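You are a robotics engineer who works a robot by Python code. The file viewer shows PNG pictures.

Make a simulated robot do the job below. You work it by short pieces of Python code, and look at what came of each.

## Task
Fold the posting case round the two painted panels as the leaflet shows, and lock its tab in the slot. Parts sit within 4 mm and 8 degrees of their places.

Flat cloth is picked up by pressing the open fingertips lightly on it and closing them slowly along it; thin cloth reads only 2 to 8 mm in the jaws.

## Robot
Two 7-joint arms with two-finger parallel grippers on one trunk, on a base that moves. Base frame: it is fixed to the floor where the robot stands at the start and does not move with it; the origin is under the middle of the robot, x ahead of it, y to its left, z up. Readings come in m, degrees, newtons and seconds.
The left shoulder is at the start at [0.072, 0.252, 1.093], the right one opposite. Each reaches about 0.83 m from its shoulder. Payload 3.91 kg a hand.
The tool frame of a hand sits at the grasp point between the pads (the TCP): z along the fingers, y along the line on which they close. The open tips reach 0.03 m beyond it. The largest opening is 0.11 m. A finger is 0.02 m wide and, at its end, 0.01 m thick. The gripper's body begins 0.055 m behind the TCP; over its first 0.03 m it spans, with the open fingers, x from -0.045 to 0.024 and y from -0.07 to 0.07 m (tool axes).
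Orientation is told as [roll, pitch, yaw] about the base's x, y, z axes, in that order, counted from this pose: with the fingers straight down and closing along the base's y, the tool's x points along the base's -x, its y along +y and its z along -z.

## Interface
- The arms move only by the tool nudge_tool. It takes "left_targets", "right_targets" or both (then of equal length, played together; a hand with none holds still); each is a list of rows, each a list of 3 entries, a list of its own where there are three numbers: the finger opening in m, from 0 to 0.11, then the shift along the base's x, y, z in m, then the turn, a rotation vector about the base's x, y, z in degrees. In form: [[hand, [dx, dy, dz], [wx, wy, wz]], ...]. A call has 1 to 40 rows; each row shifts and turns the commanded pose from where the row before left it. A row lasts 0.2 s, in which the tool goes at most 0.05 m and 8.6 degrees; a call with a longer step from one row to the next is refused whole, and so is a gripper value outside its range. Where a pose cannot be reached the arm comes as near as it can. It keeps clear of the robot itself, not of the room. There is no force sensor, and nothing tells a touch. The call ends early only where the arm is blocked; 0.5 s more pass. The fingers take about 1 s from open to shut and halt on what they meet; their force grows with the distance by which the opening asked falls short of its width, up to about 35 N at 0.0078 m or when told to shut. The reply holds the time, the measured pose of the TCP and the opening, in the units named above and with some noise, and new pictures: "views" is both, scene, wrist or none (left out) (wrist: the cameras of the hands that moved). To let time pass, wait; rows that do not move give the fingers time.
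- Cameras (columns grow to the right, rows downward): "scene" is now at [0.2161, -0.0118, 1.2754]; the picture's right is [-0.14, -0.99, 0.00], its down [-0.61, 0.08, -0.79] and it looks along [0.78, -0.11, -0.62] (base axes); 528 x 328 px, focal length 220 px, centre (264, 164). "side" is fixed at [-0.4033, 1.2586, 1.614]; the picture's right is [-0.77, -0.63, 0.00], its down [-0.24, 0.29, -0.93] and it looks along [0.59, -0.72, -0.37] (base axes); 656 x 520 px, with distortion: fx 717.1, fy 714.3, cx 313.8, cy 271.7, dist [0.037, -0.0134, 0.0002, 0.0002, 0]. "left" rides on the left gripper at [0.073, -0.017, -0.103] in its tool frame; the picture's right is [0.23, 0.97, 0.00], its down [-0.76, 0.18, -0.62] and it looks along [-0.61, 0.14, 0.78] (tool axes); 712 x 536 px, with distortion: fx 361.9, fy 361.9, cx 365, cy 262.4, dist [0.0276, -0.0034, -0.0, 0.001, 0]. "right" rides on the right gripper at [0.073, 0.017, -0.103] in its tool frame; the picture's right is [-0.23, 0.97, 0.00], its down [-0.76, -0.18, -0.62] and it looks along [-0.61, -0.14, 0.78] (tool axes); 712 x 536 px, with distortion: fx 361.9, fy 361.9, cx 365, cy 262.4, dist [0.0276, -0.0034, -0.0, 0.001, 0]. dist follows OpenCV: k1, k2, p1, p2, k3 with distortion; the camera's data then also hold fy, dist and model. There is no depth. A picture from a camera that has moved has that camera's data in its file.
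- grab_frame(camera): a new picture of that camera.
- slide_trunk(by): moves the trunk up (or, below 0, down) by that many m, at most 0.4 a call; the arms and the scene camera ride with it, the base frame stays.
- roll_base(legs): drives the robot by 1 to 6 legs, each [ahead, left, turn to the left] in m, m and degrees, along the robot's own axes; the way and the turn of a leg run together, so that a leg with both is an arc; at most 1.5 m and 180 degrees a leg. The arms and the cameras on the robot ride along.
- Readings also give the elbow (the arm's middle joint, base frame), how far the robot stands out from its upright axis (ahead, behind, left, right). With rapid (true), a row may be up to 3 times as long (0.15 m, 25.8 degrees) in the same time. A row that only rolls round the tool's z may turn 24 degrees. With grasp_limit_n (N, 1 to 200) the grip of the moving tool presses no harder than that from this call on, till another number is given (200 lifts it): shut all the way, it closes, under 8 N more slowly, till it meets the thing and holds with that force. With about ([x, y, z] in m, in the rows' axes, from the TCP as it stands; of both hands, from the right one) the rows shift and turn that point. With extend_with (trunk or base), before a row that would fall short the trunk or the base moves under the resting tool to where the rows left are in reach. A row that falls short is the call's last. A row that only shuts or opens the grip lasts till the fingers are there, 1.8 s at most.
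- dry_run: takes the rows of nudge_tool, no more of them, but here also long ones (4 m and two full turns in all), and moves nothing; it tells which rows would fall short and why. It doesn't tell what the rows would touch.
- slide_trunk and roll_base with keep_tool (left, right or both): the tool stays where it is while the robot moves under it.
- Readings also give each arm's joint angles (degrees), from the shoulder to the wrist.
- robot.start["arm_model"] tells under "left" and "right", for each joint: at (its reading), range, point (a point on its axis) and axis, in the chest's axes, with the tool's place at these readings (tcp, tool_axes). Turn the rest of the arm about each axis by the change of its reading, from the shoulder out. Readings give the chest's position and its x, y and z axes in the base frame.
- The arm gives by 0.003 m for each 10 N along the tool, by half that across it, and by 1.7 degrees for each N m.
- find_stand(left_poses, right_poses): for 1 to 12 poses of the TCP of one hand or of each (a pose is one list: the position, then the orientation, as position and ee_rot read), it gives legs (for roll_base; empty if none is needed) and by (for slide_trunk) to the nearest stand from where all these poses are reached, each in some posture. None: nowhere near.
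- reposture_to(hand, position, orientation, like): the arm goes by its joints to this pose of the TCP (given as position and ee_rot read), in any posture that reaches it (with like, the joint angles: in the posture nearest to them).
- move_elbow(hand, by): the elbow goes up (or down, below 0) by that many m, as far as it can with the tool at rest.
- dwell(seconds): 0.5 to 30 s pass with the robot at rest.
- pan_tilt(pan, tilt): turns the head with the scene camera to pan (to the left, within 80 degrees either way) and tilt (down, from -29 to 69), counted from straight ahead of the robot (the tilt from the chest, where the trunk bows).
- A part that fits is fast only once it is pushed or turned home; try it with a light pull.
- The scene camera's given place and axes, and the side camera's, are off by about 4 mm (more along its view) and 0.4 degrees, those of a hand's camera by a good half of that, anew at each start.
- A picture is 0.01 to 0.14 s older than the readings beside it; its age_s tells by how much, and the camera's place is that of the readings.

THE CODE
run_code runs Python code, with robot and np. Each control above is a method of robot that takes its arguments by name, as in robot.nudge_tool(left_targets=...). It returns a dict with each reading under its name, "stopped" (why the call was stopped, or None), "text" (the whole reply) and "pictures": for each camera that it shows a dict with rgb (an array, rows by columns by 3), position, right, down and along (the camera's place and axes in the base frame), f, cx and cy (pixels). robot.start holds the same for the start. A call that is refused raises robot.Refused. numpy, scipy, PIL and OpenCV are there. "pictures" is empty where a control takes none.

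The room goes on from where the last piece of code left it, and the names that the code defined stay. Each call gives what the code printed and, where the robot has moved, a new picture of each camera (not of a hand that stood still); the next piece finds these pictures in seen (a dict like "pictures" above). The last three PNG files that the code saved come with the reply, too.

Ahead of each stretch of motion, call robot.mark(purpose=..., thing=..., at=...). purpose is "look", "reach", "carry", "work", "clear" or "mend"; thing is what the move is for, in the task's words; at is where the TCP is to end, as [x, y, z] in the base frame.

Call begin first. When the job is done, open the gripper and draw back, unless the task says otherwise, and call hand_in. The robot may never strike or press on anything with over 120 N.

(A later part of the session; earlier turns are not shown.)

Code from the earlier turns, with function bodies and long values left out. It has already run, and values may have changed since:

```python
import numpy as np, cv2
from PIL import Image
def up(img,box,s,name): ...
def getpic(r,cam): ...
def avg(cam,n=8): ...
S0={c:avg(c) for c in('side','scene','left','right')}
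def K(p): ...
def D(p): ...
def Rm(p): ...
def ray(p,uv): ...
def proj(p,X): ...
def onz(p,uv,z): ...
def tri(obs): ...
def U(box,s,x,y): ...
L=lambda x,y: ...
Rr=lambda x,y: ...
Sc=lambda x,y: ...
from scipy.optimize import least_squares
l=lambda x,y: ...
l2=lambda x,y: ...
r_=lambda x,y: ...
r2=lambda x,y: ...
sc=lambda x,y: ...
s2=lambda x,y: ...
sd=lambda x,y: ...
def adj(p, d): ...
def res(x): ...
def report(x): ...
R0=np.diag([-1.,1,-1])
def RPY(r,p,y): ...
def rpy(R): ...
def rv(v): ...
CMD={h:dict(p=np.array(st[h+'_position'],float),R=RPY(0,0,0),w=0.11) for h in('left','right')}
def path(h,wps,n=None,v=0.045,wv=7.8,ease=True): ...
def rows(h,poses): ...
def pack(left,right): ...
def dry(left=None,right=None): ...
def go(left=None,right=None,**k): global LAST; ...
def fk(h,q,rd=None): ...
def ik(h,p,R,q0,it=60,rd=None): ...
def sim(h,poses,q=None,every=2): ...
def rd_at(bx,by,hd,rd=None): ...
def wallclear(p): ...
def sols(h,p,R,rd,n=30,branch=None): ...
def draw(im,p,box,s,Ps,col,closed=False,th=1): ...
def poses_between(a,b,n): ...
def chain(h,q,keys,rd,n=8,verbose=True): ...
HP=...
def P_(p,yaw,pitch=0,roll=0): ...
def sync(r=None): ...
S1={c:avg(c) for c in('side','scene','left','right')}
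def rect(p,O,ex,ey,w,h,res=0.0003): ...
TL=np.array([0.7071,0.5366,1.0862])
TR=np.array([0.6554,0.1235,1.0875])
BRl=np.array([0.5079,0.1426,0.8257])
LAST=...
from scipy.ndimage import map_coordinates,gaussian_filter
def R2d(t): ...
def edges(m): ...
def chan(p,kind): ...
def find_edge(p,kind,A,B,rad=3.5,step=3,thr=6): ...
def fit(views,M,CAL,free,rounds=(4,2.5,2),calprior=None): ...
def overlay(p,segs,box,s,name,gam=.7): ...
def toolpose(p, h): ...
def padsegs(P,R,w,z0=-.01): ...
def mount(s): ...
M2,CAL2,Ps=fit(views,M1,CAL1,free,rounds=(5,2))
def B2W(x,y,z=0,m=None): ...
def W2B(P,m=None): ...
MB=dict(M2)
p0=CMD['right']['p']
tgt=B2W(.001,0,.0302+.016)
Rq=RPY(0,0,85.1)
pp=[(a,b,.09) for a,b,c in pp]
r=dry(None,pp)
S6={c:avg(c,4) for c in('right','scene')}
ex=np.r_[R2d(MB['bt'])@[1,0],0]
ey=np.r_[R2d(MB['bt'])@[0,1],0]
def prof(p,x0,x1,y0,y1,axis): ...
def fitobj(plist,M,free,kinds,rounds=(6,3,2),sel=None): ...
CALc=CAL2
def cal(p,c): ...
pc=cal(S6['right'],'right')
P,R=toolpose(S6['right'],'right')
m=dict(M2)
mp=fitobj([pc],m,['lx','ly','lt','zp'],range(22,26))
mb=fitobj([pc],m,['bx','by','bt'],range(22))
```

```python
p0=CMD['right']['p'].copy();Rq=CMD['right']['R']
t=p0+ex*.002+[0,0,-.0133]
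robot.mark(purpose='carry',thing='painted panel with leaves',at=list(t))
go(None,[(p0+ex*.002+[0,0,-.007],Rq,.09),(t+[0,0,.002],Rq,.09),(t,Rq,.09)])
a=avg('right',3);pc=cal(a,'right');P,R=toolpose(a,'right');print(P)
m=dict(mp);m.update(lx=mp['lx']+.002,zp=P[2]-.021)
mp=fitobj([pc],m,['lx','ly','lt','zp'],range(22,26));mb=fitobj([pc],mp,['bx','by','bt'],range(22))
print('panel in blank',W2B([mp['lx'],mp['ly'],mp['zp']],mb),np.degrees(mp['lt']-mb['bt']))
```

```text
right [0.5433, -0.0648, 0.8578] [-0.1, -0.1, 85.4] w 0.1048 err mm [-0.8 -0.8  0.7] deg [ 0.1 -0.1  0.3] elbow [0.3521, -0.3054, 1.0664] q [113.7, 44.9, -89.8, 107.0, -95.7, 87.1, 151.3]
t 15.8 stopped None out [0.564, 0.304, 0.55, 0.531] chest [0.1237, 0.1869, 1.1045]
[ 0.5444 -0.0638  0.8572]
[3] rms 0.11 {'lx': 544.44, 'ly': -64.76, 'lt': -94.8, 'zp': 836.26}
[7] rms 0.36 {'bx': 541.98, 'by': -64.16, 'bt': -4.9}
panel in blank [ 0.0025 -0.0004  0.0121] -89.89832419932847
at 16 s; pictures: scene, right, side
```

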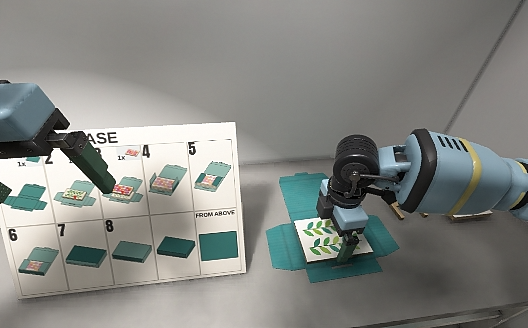

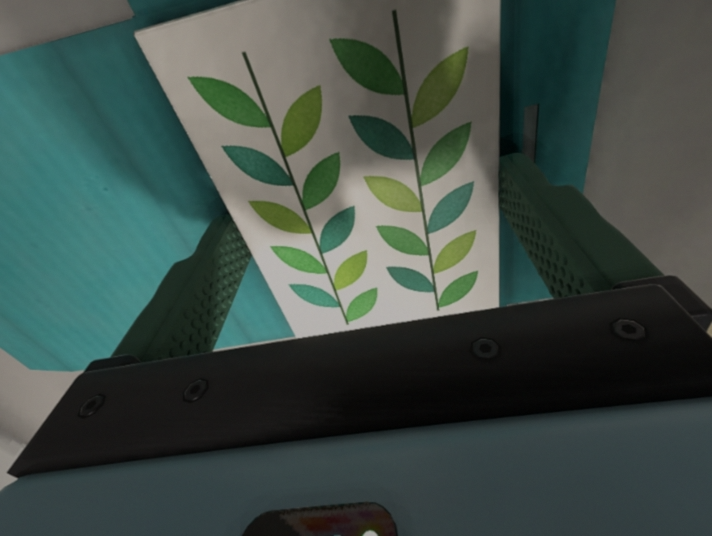

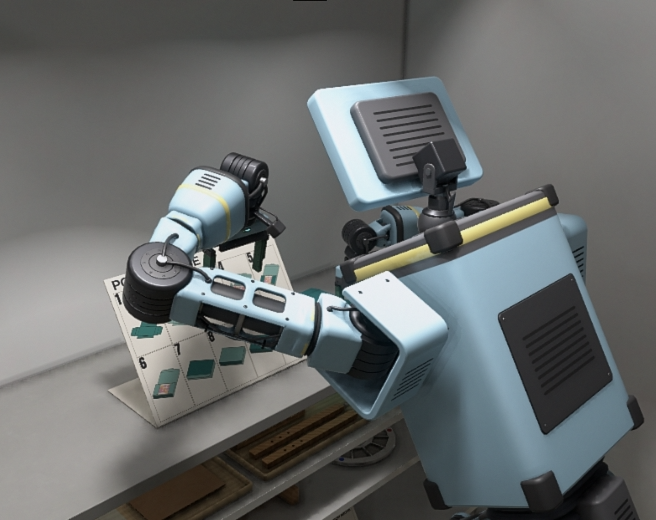

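```python
p0=CMD['right']['p'].copy();t=p0+[0,0,-.0013]-ex*.0003
go(None,[(t,Rq,.09),(t,Rq,.11)])
a=avg('right',3);pc=cal(a,'right');P,R=toolpose(a,'right');print(P)
mp=fitobj([pc],mp,['lx','ly','lt','zp'],range(22,26));mb=fitobj([pc],mp,['bx','by','bt'],range(22))
print('panel in blank',W2B([mp['lx'],mp['ly'],mp['zp']],mb),np.degrees(mp['lt']-mb['bt']))
tg=np.array([M2['cx'],M2['cy'],.892]);Rp=RPY(0,0,173.76)
pp=path('right',[(t+[0,0,.028],None,None),(t+[.005,-.07,.06],RPY(0,0,103),None),(tg+[-.006,.08,.025],RPY(0,0,168),None),(tg,Rp,None)])
q=sim('right',pp,every=4);dry(None,pp)
print('wall',min(min(wallclear(x_) for x_ in HP@R_.T+P_0) for P_0,R_,_ in pp))
robot.mark(purpose='reach',thing='painted panel with circles',at=[M2['cx'],M2['cy'],.867])
go(None,pp)
S7={c:avg(c,4) for c in('right','scene')};P,R=toolpose(S7['right'],'right');print(P,rpy(R))
mc=fitobj([cal(S7['right'],'right')],M2,['cx','cy','ct','zp'],range(26,30))
```

```text
right [0.5432, -0.0648, 0.8559] [-0.1, 0.0, 85.4] w 0.1101 err mm [-0.6 -0.9  0.1] deg [-0.  -0.1  0.3] elbow [0.3488, -0.3032, 1.0659] q [113.7, 44.9, -89.8, 107.0, -95.8, 87.0, 151.2]
t 16.5 stopped None out [0.567, 0.304, 0.55, 0.53] chest [0.1237, 0.1869, 1.1045]
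[ 0.5431 -0.0646  0.8558]
[3] rms 0.10 {'lx': 543.12, 'ly': -65.54, 'lt': -94.73, 'zp': 835.78}
[8] rms 0.26 {'bx': 540.91, 'by': -64.97, 'bt': -4.9}
panel in blank [ 0.0023 -0.0004  0.0116] -89.83340237791217
0 [ 0.544 -0.064  0.881] [116.  45. -89. 107. -93.  89. 151.] e0.0000 elbow [ 0.35  -0.304  1.076]
4 [ 0.552 -0.173  0.916] [119.  57. -87. 102. -90.  93. 106.] e0.0000 elbow [ 0.297 -0.346  1.093]
8 [ 0.563 -0.266  0.917] [119.  62. -87.  91. -90.  93.  60.] e0.0000 elbow [ 0.27  -0.362  1.093]
12 [ 0.575 -0.386  0.911] [119.  62. -87.  69. -91.  92.  11.] e0.0001 elbow [ 0.268 -0.363  1.092]
14 [ 0.579 -0.436  0.892] [117.  60. -87.  56. -91.  89.  -3.] e0.0000 elbow [ 0.281 -0.356  1.086]
every row is in reach
wall 0.06583238540602691
right [0.578, -0.4346, 0.8934] [0.2, -0.4, 173.9] w 0.1101 err mm [-0.9  1.5  1.4] deg [-0.2  0.4  0.1] elbow [0.2816, -0.3541, 1.0824] q [116.0, 59.6, -85.1, 56.0, -92.5, 90.2, -3.4]
t 19.9 stopped None out [0.67, 0.304, 0.55, 0.644] chest [0.1241, 0.1863, 1.1064]
[ 0.5788 -0.436   0.8921] [  0.1101  -0.292  173.9934]
[4] rms 0.16 {'cx': 579.45, 'cy': -435.87, 'ct': -6.31, 'zp': 847.0}
at 20 s; pictures: scene, right, side
```

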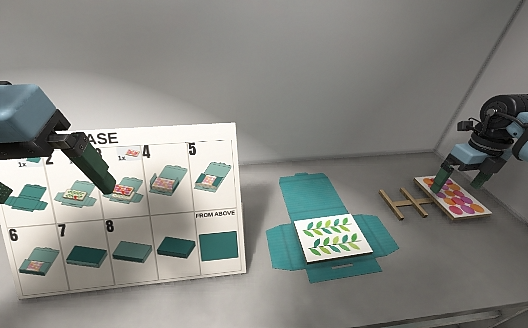

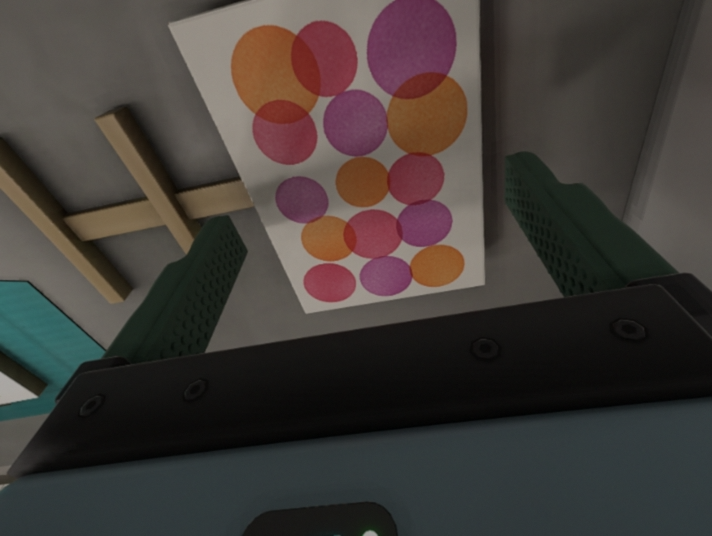

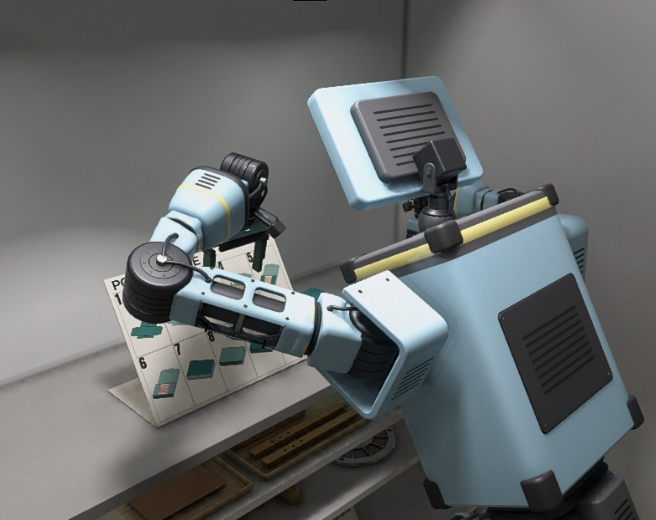

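```python
tg=np.array([.5794,-.4359,.8675]);Rp=RPY(0,0.15,173.6)
go(None,[(tg+[0,0,.016],Rp,.11),(tg+[0,0,.006],Rp,.11),(tg,Rp,.11)])
P,R=toolpose(getpic(robot.grab_frame(camera='right'),'right'),'right');print(P)
if abs(P[2]-tg[2])<.0025 and not LAST['stopped']:
    go(None,[(tg,Rp,.09)])
    if .1<LAST['right_width']<.107:
        t=B2W(.0022,.0005,.0232+.0208+.013);Rq=RPY(0,0,85.0)
        pp=path('right',[(tg+[0,.002,.024],None,None),(tg+[-.008,.10,.046],RPY(0,0,165),None),(t+[.004,-.04,.02],RPY(0,0,92),None),(t,Rq,None)])
        pp=[(a,b,.09) for a,b,c in pp]
        robot.mark(purpose='carry',thing='painted panel with circles',at=list(t-[0,0,.013]))
        go(None,pp)
        a=avg('right',4);pc=cal(a,'right');P,R=toolpose(a,'right');print(P,rpy(R))
        m=dict(M2);m.update(cx=P[0],cy=P[1]-.0009,ct=np.radians(-94.9),zp=P[2]-.0208)
        mp=fitobj([pc],m,['cx','cy','ct','zp'],range(26,30));mb=fitobj([pc],m,['bx','by','bt'],range(22))
        print('panel in blank',W2B([mp['cx'],mp['cy'],mp['zp']],mb),np.degrees(mp['ct']-mb['bt']))
        mp.update(bx=mb['bx'],by=mb['by'],bt=mb['bt']);overlay(pc,[e[1] for e in edges(mp)],(0,0,712,380),2,'a.png')
```

```text
right [0.5778, -0.436, 0.868] [0.3, 0.2, 173.3] w 0.1101 err mm [-1.6 -0.1  0.5] deg [-0.3 -0.  -0.3] elbow [0.2821, -0.3564, 1.0751] q [113.2, 59.6, -85.1, 56.0, -92.5, 86.9, -2.9]
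t 20.9 stopped None out [0.669, 0.304, 0.55, 0.645] chest [0.1241, 0.1862, 1.1064]
[ 0.5802 -0.4361  0.8663]
right [0.5802, -0.436, 0.8694] [0.3, 0.2, 173.3] w 0.1046 err mm [ 0.8 -0.1  1.9] deg [-0.3 -0.  -0.3] elbow [0.2821, -0.3564, 1.0751] q [113.3, 59.6, -85.1, 56.0, -92.5, 87.0, -2.8]
t 21.8 stopped None out [0.669, 0.304, 0.55, 0.642] chest [0.1241, 0.1862, 1.1064]
right [0.5448, -0.0638, 0.882] [-0.1, 0.2, 85.1] w 0.1046 err mm [ 1.4 -0.4  0.8] deg [-0.2 -0.1  0.1] elbow [0.3503, -0.3042, 1.0802] q [116.7, 44.8, -89.3, 107.4, -93.1, 89.2, 151.8]
t 25.6 stopped None out [0.565, 0.304, 0.55, 0.53] chest [0.1244, 0.1879, 1.1045]
[ 0.5444 -0.0625  0.8818] [-0.1209  0.2882 85.0465]
[3] rms 0.16 {'cx': 544.58, 'cy': -62.61, 'ct': -94.74, 'zp': 860.08}
[7] rms 0.39 {'bx': 541.39, 'by': -63.31, 'bt': -5.02}
panel in blank [0.0031 0.001  0.0359] -89.71420127595222
at 26 s; pictures: scene, right, side, a.png
```

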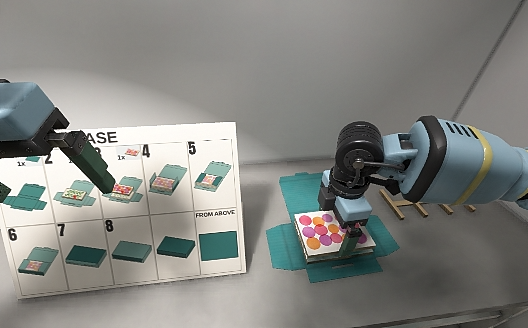

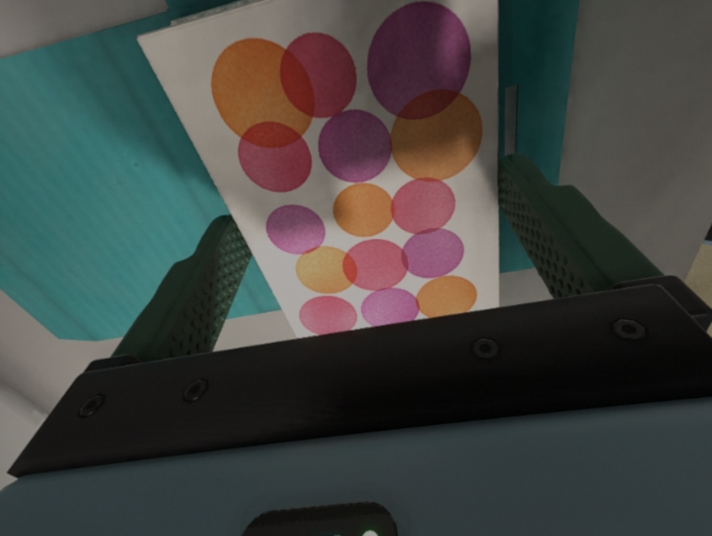

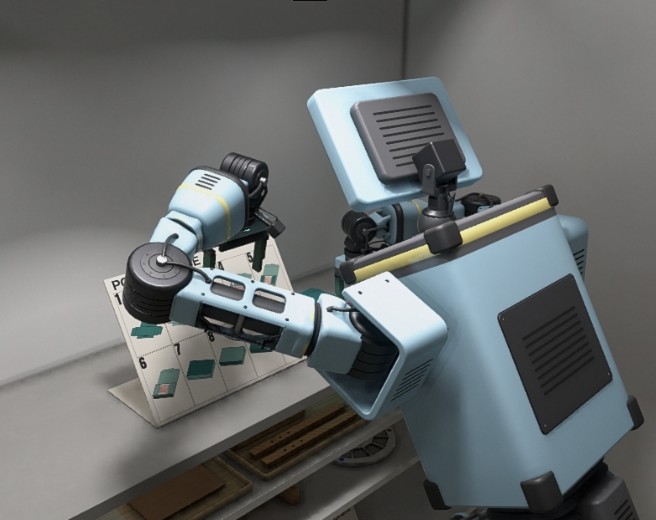

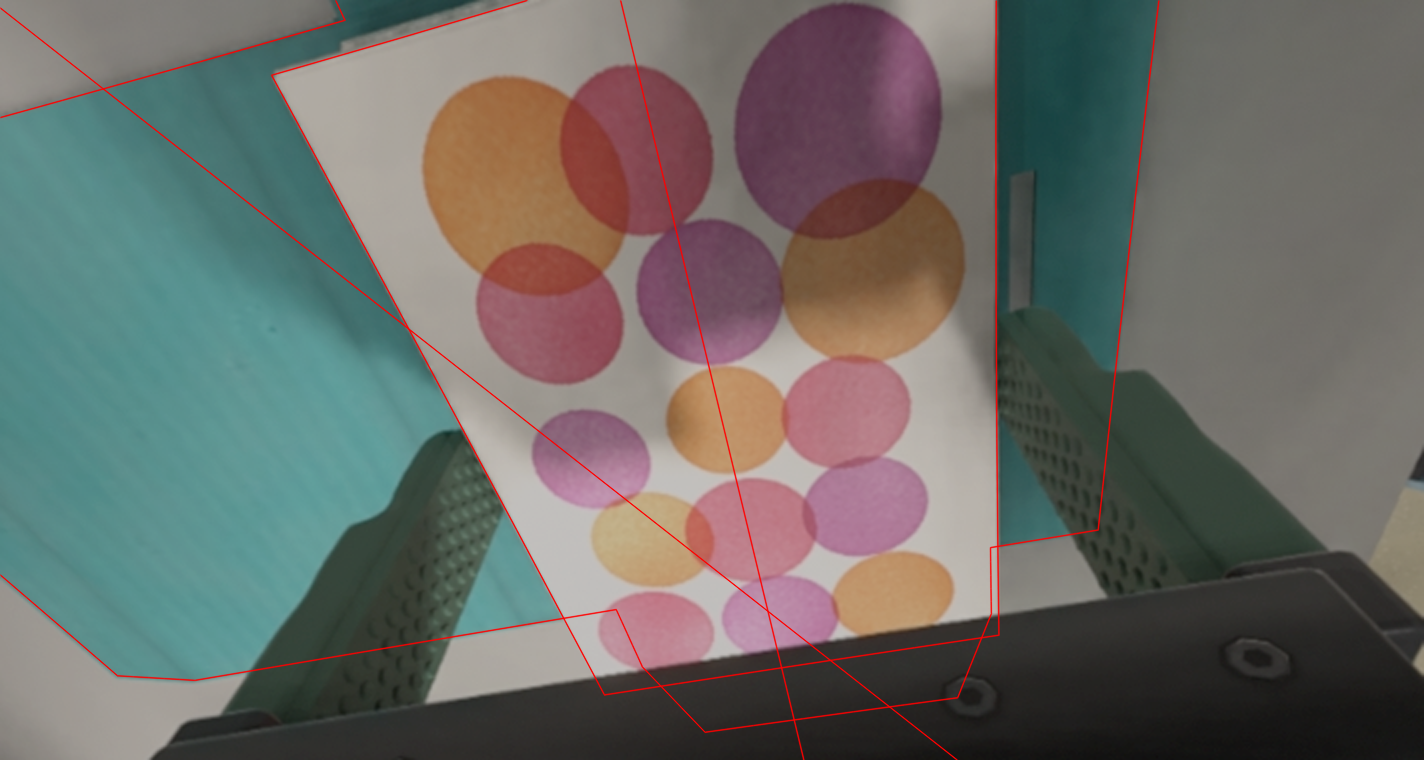

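```python
p0=CMD['right']['p'].copy();Rq=RPY(0,0,84.85);d=-ex*.0009-ey*.0009
t=p0+d+[0,0,-.0135]
robot.mark(purpose='carry',thing='painted panel with circles',at=list(t))
go(None,[(p0+d+[0,0,-.007],Rq,.09),(t+[0,0,.002],Rq,.09),(t,Rq,.09),(t,Rq,.11)])
a=avg('right',4);pc=cal(a,'right');P,R=toolpose(a,'right');print(P,rpy(R))
m=dict(mp);m.update(zp=P[2]-.0215)
mp=fitobj([pc],m,['cx','cy','ct','zp'],range(26,30));mb=fitobj([pc],m,['bx','by','bt'],range(22))
print('panel in blank',W2B([mp['cx'],mp['cy'],mp['zp']],mb),np.degrees(mp['ct']-mb['bt']))
S8={'right':a}
```

```text
right [0.5438, -0.0629, 0.8679] [-0.1, 0.2, 84.9] w 0.1097 err mm [1.4 1.3 0.2] deg [-0.2 -0.1  0.1] elbow [0.3511, -0.3042, 1.0711] q [115.2, 44.9, -89.8, 107.2, -94.4, 87.9, 151.8]
t 26.6 stopped None out [0.567, 0.304, 0.55, 0.531] chest [0.1243, 0.1878, 1.1045]
[ 0.543  -0.0639  0.8663] [ 0.0598  0.1254 84.8703]
[3] rms 0.12 {'cx': 543.06, 'cy': -63.97, 'ct': -94.69, 'zp': 847.5}
[8] rms 0.17 {'bx': 541.05, 'by': -64.23, 'bt': -4.91}
panel in blank [0.002  0.0004 0.0233] -89.78025051920197
at 27 s; pictures: scene, right, side
```

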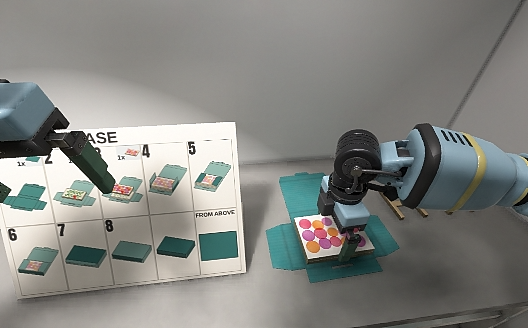

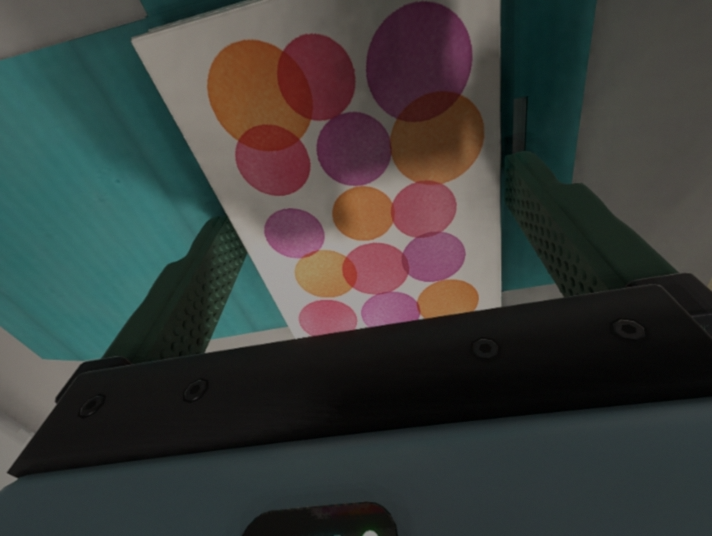

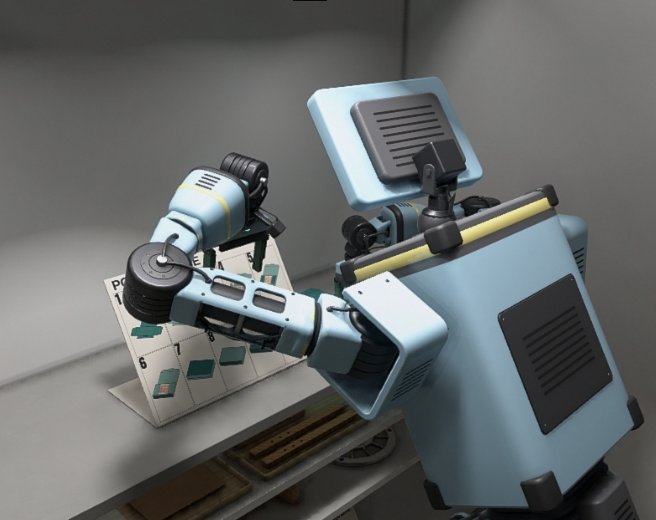

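```python
p0=CMD['right']['p'].copy()
robot.mark(purpose='clear',thing='painted panel with circles',at=list(p0+[0,0,.035]))
go(None,[(p0+[0,0,.012],Rq,.11),(p0+[0,0,.028],Rq,.11),(p0+[0,0,.035],Rq,.11)])
robot.mark(purpose='reach',thing='side flaps of the posting case',at=list(B2W(0,-.138,.078)))
LAST=robot.roll_base(legs=[[0.005,-0.135,0]]);print(LAST['text']);sync()
S9={c:avg(c,4) for c in('right','left','scene','side')}
for h in('left','right'):
    P,R=toolpose(S9[h],h);print(P,rpy(R));CMD[h]['p']=(P+CMD[h]['p'])/2;CMD[h]['R']=R
```

```text
right [0.5422, -0.064, 0.9021] [-0.1, 0.2, 84.9] w 0.1097 err mm [-0.2  0.2 -0.6] deg [-0.2 -0.1  0.1] elbow [0.3485, -0.3039, 1.085] q [118.1, 45.1, -87.4, 107.8, -91.1, 91.5, 152.1]
t 27.5 stopped None out [0.566, 0.304, 0.55, 0.533] chest [0.1243, 0.1878, 1.1045]
time_s: 29.4
left_position: [0.5275, 0.227, 1.1064]
left_ee_rot: [-0.1, -11.9, -5.9]
left_width: 0.11
left_joint angles: [143.8, 48.6, -81.6, 115.8, -75.4, 101.9, -110.9]
left_elbow: [0.4002, 0.5107, 1.1959]
right_position: [0.5345, -0.1989, 0.9028]
right_ee_rot: [-0.1, 0.2, 84.9]
right_width: 0.1097
right_joint angles: [118.1, 45.1, -87.4, 107.8, -91.1, 91.5, 152.1]
right_elbow: [0.3368, -0.436, 1.0848]
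trunk travel left (down, up): [-0.358, 0.156]
robot x, y, heading: [0.0636, 0.0563, -5.7]
stands out: [0.566, 0.304, 0.551, 0.532]
chest position: [0.1162, 0.0537, 1.1043]
chest axes: [[0.8598, -0.0862, -0.5033], [0.0993, 0.9951, -0.0008], [0.5009, -0.0492, 0.8641]]
head pan, tilt: [-7.8, 38.0]
[0.5277 0.2264 1.1047] [  0.0733 -11.9776  -5.9769]
[ 0.5347 -0.1988  0.9029] [ 0.0027  0.2215 84.9211]
at 29 s; pictures: scene, right, left, side
```

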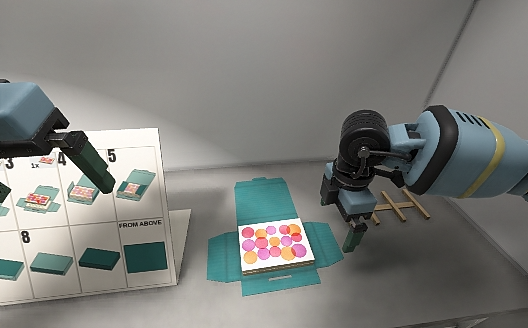

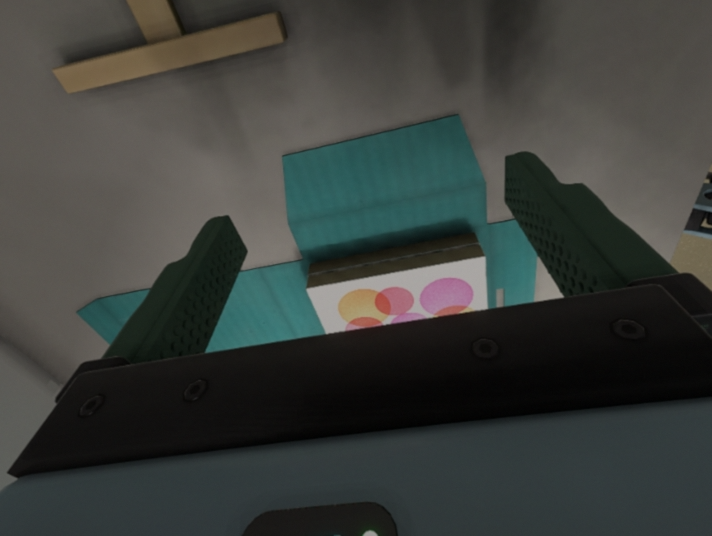

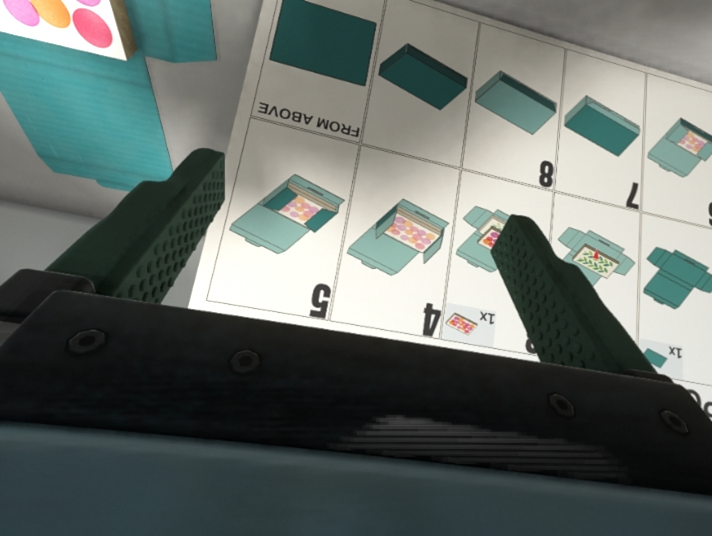

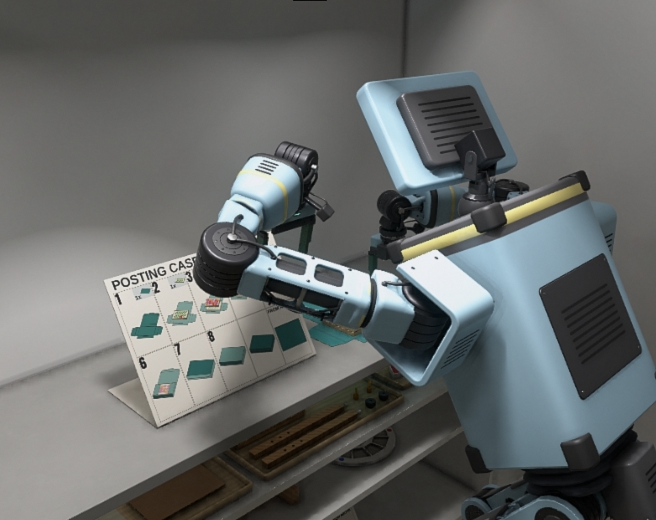

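```python
def toolbox(P,R,x0,x1,y0,y1,z0,z1):
    c=lambda x,y,z:P+R@[x,y,z]
    return [[c(x0,y0,z),c(x1,y0,z),c(x1,y1,z),c(x0,y1,z),c(x0,y0,z)] for z in(z0,z1)]+[[c(x,y,z0),c(x,y,z1)] for x in(x0,x1) for y in(y0,y1)]
P,R=toolpose(S9['right'],'right');ps=cal(S9['scene'],'scene')
segs=toolbox(P,R,-.045,.024,-.07,.07,-.055,-.085)+padsegs(P,R,.11,-.05)
pts=fk('right',LAST['right_joint angles'])[2];segs+=[pts[3:],]
t_=np.linspace(0,2*np.pi,20);segs+=[[P+R@[.045*np.cos(a),.045*np.sin(a),z] for a in t_] for z in(-.11,-.19)]
overlay(ps,segs,(300,95,470,270),7,'a.png',.55)
P,R=toolpose(S9['left'],'left')
segs=toolbox(P,R,-.045,.024,-.07,.07,-.055,-.085)+[fk('left',LAST['left_joint angles'])[2][3:]]+[[P+R@[.045*np.cos(a),.045*np.sin(a),z] for a in t_] for z in(-.11,-.19)]+[[P+R@[0,0,-.103],P+R@[.073,-.017,-.103]]]
overlay(cal(S9['side'],'side'),segs,(190,130,350,290),7,'b.png',.6)
print(tri([(cal(S9['scene'],'scene'),(158.5,127.5)),(cal(S1['scene'],'scene'),(235,122.5)),(cal(S0['side'],'side'),U((95,220),5,880,56))]))
overlay(ps,[[BRl,TR,TL]]+[e[1] for e in edges(MB)[:22]],(130,110,360,305),6,'c.png')
```

```text
(array([0.6587, 0.1208, 1.0866]), [array([-0.1,  0.8]), array([ 0.2, -0.6]), array([-0.1, -0.1])])
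at 29 s; pictures: a.png, b.png, c.png
```

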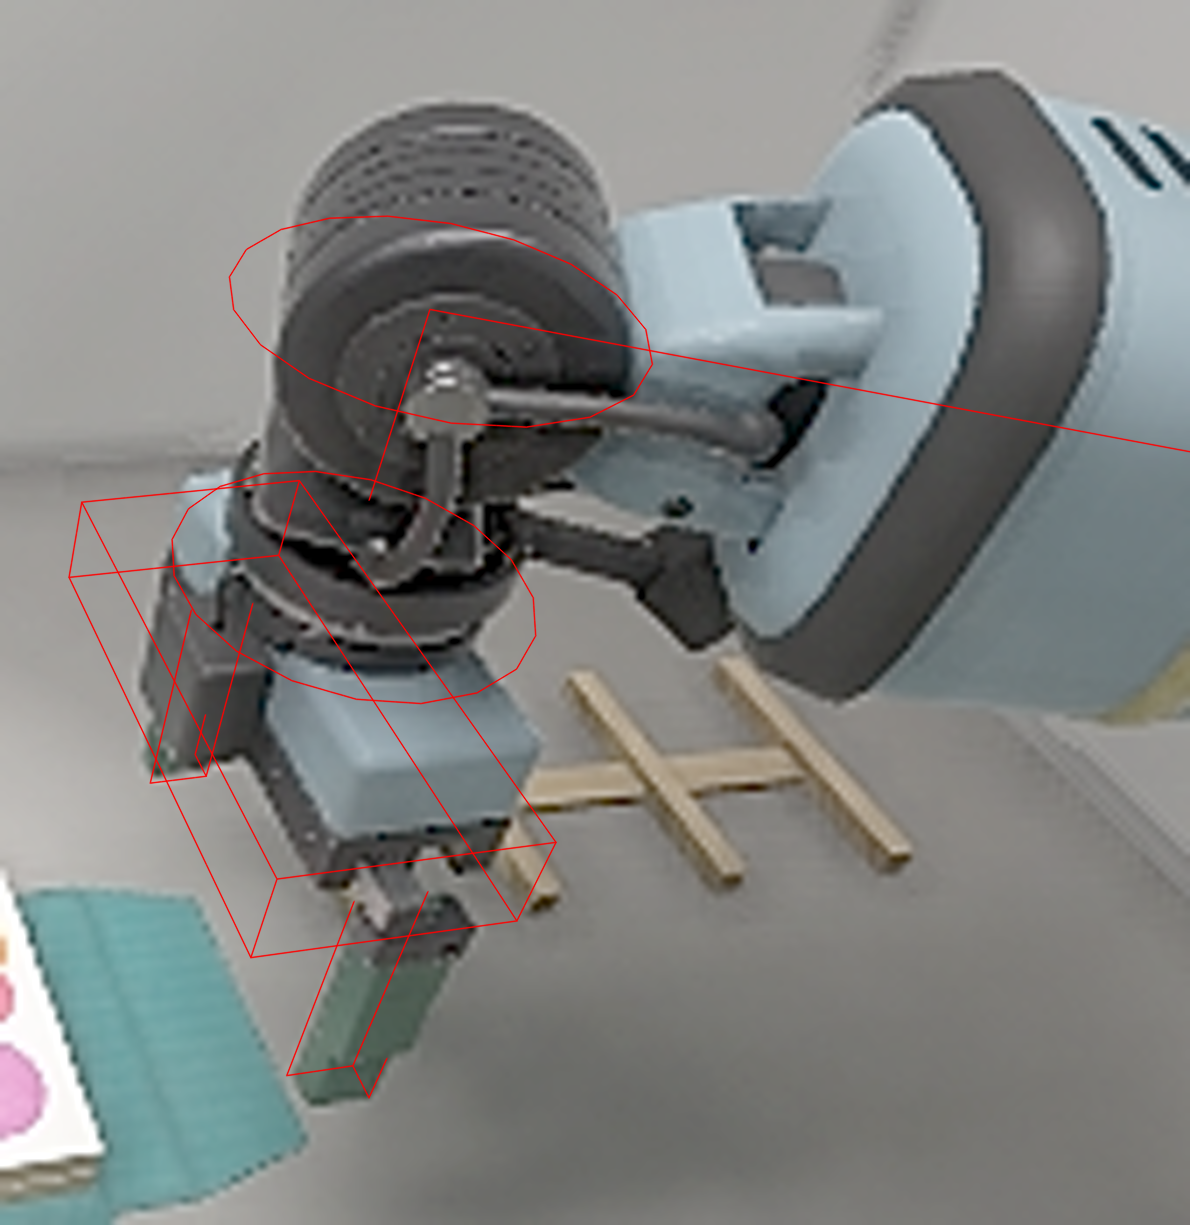

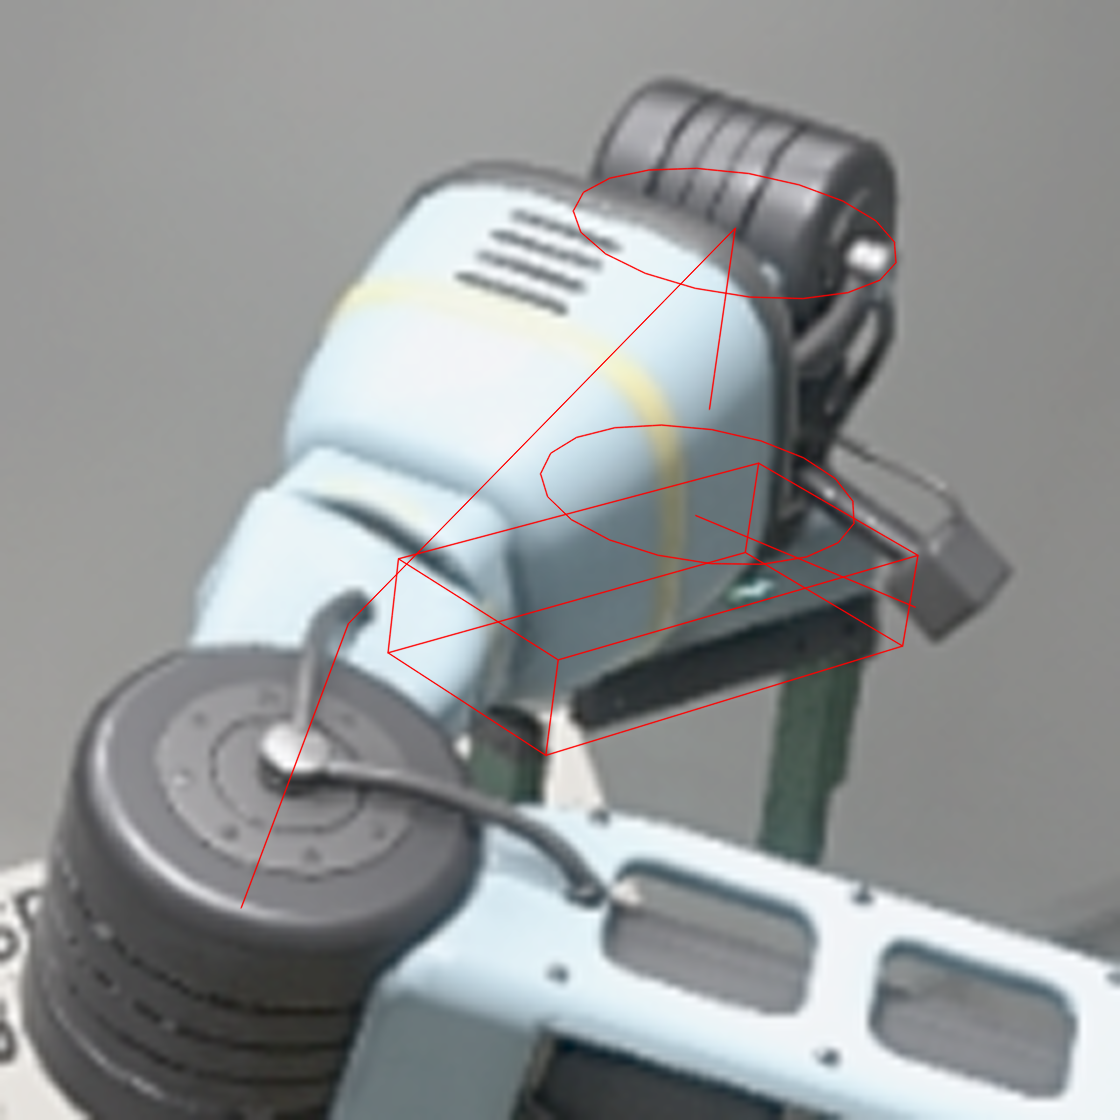

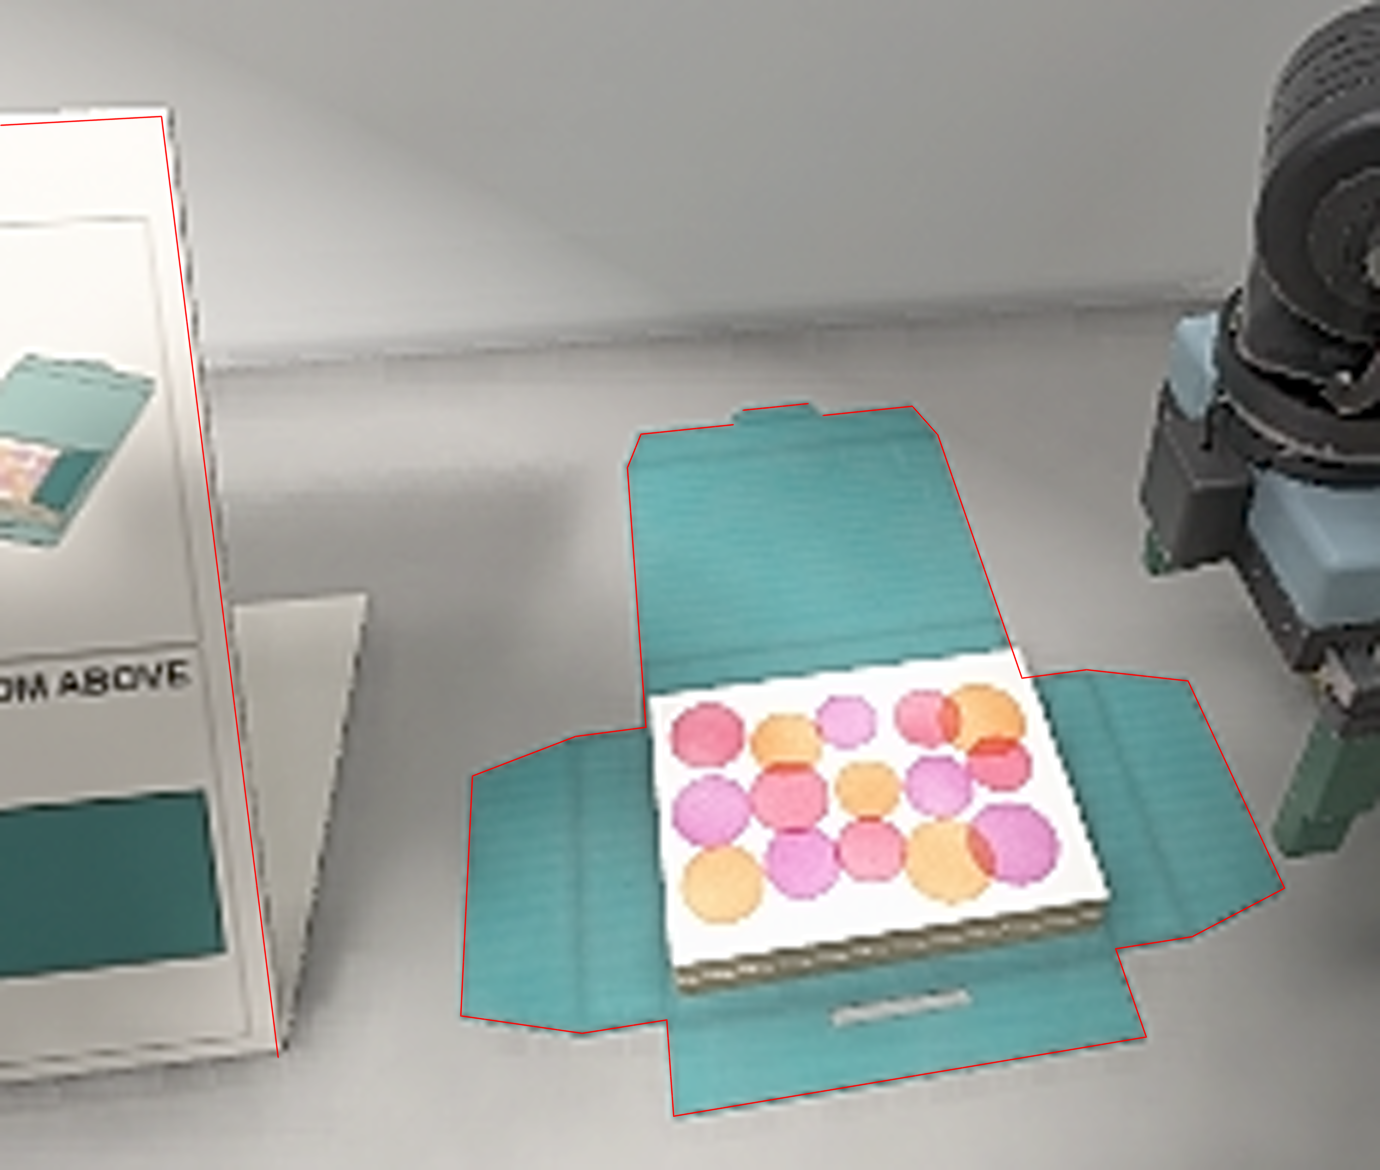

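```python
TRl=np.array([0.6587,0.1205,1.0875]);BRl=np.array([0.508,0.141,0.823]);lxx=np.array([.1241,.9923,0]);lyy=(TRl-BRl);lh=np.linalg.norm(lyy);lyy/=lh
def dleaf(X):
    X=np.atleast_2d(X)-BRl;a=np.clip(X@lxx,0,.42);b=np.clip(X@lyy,0,lh);return np.linalg.norm(X-a[:,None]*lxx-b[:,None]*lyy,axis=1)
def grid(x0,x1,y0,y1,z0,z1,n=(3,6,3)): return np.array(np.meshgrid(np.linspace(x0,x1,n[0]),np.linspace(y0,y1,n[1]),np.linspace(z0,z1,n[2]))).reshape(3,-1).T
def handpts(h,w):
    s=1 if h=='right' else -1
    cyl=np.array([[.04*np.cos(a),.04*np.sin(a),z] for a in np.linspace(0,6.28,12) for z in(-.11,-.135,-.16,-.19,-.225)])
    cam=grid(-.02,.022,-.022,.022,-.025,.012,(3,3,3))@rv([0,0,13*s]).T+[.075,.017*s,-.103]
    fing=np.vstack([grid(-.01,.01,k*w/2,k*(w/2+.012),0,.03,(2,2,3)) for k in(1,-1)]+[grid(-.011,.011,k*w/2,k*(w/2+.017),-.055,0,(2,2,4)) for k in(1,-1)])
    return np.vstack([grid(-.024,.024,-.07,.07,-.055,-.105),grid(-.046,-.02,-.025,.025,-.055,-.105,(2,3,3)),cyl,cam,fing])
def armclear(h,q,w=.11):
    P,R,pts,ax=fk(h,q);W_=pts[5];u=-ax[4]*np.sign(ax[4]@(W_-pts[3]))
    fa=np.array([W_+u*t for t in np.linspace(.09,.28,8)])
    return round(dleaf(handpts(h,w)@R.T+P).min(),3),round(dleaf(fa).min()-.068,3),round(dleaf(pts[3]).min()-.075,3)
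YAW=np.degrees(MB['bt'])
def HR(yaw,pitch=0,roll=0): return rv([0,0,YAW])@rv([roll,0,0])@rv([0,pitch,0])@rv([0,0,yaw])@R0
TIP=.029
def corner_pose(s,y,z,lean,x=0):
    """hand pose (closing along the case's x) whose inner tip corner is at (x,s*y,z); lean>0: top toward the case"""
    R=HR(90,0,s*lean);c=np.array([.01*s,0,TIP]);return B2W(x,s*y,z)-R@c,R
pL,RL=corner_pose(1,.130,.02,3);pR,RR=corner_pose(-1,.130,.02,3);print(pL,rpy(RL),pR,rpy(RR),RL[:,2],RR[:,2])
pl=path('left',[([.515,.12,1.05],HR(45,-5,2),None),(pL+[-.008,-.004,.06],HR(88,0,3),None),(pL,RL,None)])
q=LAST['left_joint angles']
for p,R,w in pl+[corner_pose(1,.130,-.002,3)+(.11,)]:
    q,e=ik('left',p,R,q);print(p.round(3),q.round(0),round(e,4),fk('left',q)[2][3].round(2),armclear('left',q))
pr=path('right',[(pR,RR,None)],n=5);sim('right',pr);dry(pl,pr)
```

```text
[0.553  0.0743 0.8737] [ 0.     -3.     85.1084] [ 0.5293 -0.2017  0.8737] [ 0.      3.     85.1084] [ 0.0045  0.0521 -0.9986] [-0.0045 -0.0521 -0.9986]
[0.525 0.215 1.103] [ 144.   47.  -82.  116.  -75.  102. -105.] 0.0 [0.41 0.5  1.2 ] (np.float64(0.101), np.float64(0.207), np.float64(0.238))
[0.521 0.195 1.098] [144.  43. -83. 115. -74. 101. -95.] 0.0 [0.42 0.48 1.2 ] (np.float64(0.093), np.float64(0.202), np.float64(0.231))
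[0.518 0.176 1.09 ] [144.  40. -85. 114. -74. 100. -86.] 0.0 [0.43 0.47 1.21] (np.float64(0.086), np.float64(0.196), np.float64(0.223))
[0.516 0.159 1.081] [144.  37. -86. 114. -74.  99. -77.] 0.0 [0.43 0.45 1.21] (np.float64(0.081), np.float64(0.187), np.float64(0.215))
[0.515 0.143 1.071] [143.  34. -87. 112. -74.  98. -68.] 0.0 [0.44 0.44 1.21] (np.float64(0.076), np.float64(0.178), np.float64(0.208))
[0.515 0.13  1.059] [143.  32. -89. 111. -74.  96. -60.] 0.0 [0.45 0.43 1.21] (np.float64(0.071), np.float64(0.168), np.float64(0.2))
[0.515 0.118 1.047] [142.  30. -90. 110. -74.  95. -52.] 0.0 [0.45 0.42 1.21] (np.float64(0.067), np.float64(0.158), np.float64(0.194))
[0.517 0.106 1.034] [141.  28. -92. 109. -74.  94. -45.] 0.0 [0.46 0.4  1.2 ] (np.float64(0.063), np.float64(0.146), np.float64(0.186))
[0.522 0.095 1.018] [140.  26. -93. 107. -75.  92. -37.] 0.0 [0.46 0.39 1.2 ] (np.float64(0.061), np.float64(0.132), np.float64(0.178))
[0.528 0.084 0.999] [139.  24. -95. 105. -76.  91. -31.] 0.0 [0.47 0.38 1.19] (np.float64(0.06), np.float64(0.115), np.float64(0.168))
[0.534 0.076 0.978] [137.  22. -97. 103. -77.  89. -24.] 0.0 [0.47 0.37 1.18] (np.float64(0.053), np.float64(0.098), np.float64(0.158))
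[0.541 0.071 0.953] [135.  21. -99. 101. -79.  87. -18.] 0.0 [0.48 0.36 1.17] (np.float64(0.041), np.float64(0.079), np.float64(0.147))
[0.547 0.07  0.924] [ 132.   20. -101.  100.  -81.   84.  -13.] 0.0 [0.48 0.36 1.16] (np.float64(0.027), np.float64(0.061), np.float64(0.137))
[0.551 0.073 0.89 ] [ 129.   20. -104.  100.  -84.   81.  -12.] 0.0 [0.48 0.36 1.14] (np.float64(0.018), np.float64(0.043), np.float64(0.125))
[0.553 0.074 0.874] [ 128.   20. -105.   99.  -85.   80.  -12.] 0.0 [0.49 0.36 1.13] (np.float64(0.017), np.float64(0.034), np.float64(0.12))
[0.553 0.074 0.852] [ 126.   20. -106.   99.  -87.   78.  -11.] 0.0 [0.49 0.36 1.12] (np.float64(0.017), np.float64(0.024), np.float64(0.113))
0 [ 0.534 -0.199  0.899] [118.  45. -88. 108. -92.  91. 152.] e0.0000 elbow [ 0.341 -0.438  1.085]
2 [ 0.531 -0.201  0.883] [117.  45. -89. 108. -94.  91. 153.] e0.0001 elbow [ 0.342 -0.437  1.079]
4 [ 0.529 -0.202  0.874] [116.  45. -90. 109. -95.  91. 153.] e0.0000 elbow [ 0.343 -0.436  1.076]
every row is in reach
at 29 s; pictures: scene, side
```

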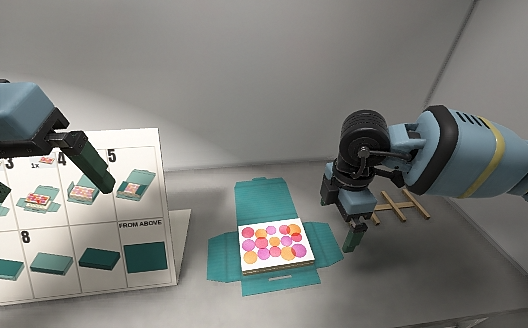

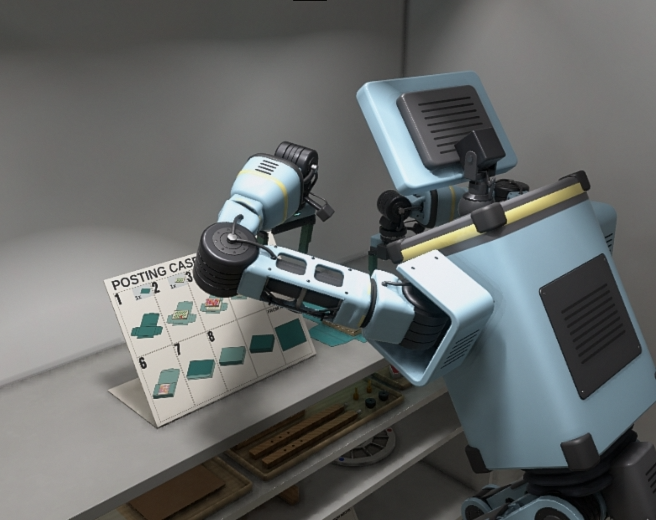

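```python
robot.mark(purpose='reach',thing='side flaps of the posting case',at=list(corner_pose(1,.130,0,3)[0]))
pr=path('right',[(pR,RR,None)],n=len(pl))
go(pl,pr)
S10={c:avg(c,4) for c in('right','left')}
print(armclear('left',LAST['left_joint angles']))
for h in('left','right'):
    P,R=toolpose(S10[h],h);print(h,P,rpy(R),W2B(P))
    pc=cal(S10[h],h);mb=fitobj([pc],MB,['bx','by','bt','zt'],range(22))
    print('  tcp in blank',W2B(P,mb))
    overlay(pc,[e[1] for e in edges(mb)[:22]],(0,0,712,380),2,h+'.png')
```

```text
left [0.5536, 0.0718, 0.8728] [0.2, -3.1, 85.1] w 0.11 err mm [ 0.6 -2.5 -0.9] deg [0.1 0.2 0. ] elbow [0.487, 0.3572, 1.1259] q [126.9, 20.1, -104.0, 98.8, -85.8, 80.6, -11.7]
right [0.528, -0.2008, 0.8739] [-0.1, 2.8, 84.8] w 0.1097 err mm [-1.3  0.9  0.2] deg [ 0.2 -0.1 -0.3] elbow [0.3413, -0.4364, 1.0745] q [115.6, 44.7, -89.8, 108.8, -95.3, 90.7, 153.6]
t 32.8 stopped None out [0.56, 0.304, 0.405, 0.529] chest [0.1149, 0.0515, 1.105]
(np.float64(0.021), np.float64(0.034), np.float64(0.119))
left [0.5521 0.0713 0.8726] [ 0.2117 -3.0432 85.0892] [-0.0006  0.1354  0.0484]
[8] rms 0.17 {'bx': 541.07, 'by': -65.28, 'bt': -5.0, 'zt': 825.42}
  tcp in blank [-0.0009  0.137   0.0472]
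right [ 0.5269 -0.2023  0.8744] [-0.1129  2.8079 84.8082] [-0.0023 -0.1393  0.0502]
[10] rms 0.14 {'bx': 540.62, 'by': -64.62, 'bt': -4.92, 'zt': 825.47}
  tcp in blank [-0.0018 -0.1384  0.0489]
at 33 s; pictures: scene, right, left, side, left.png, right.png
```

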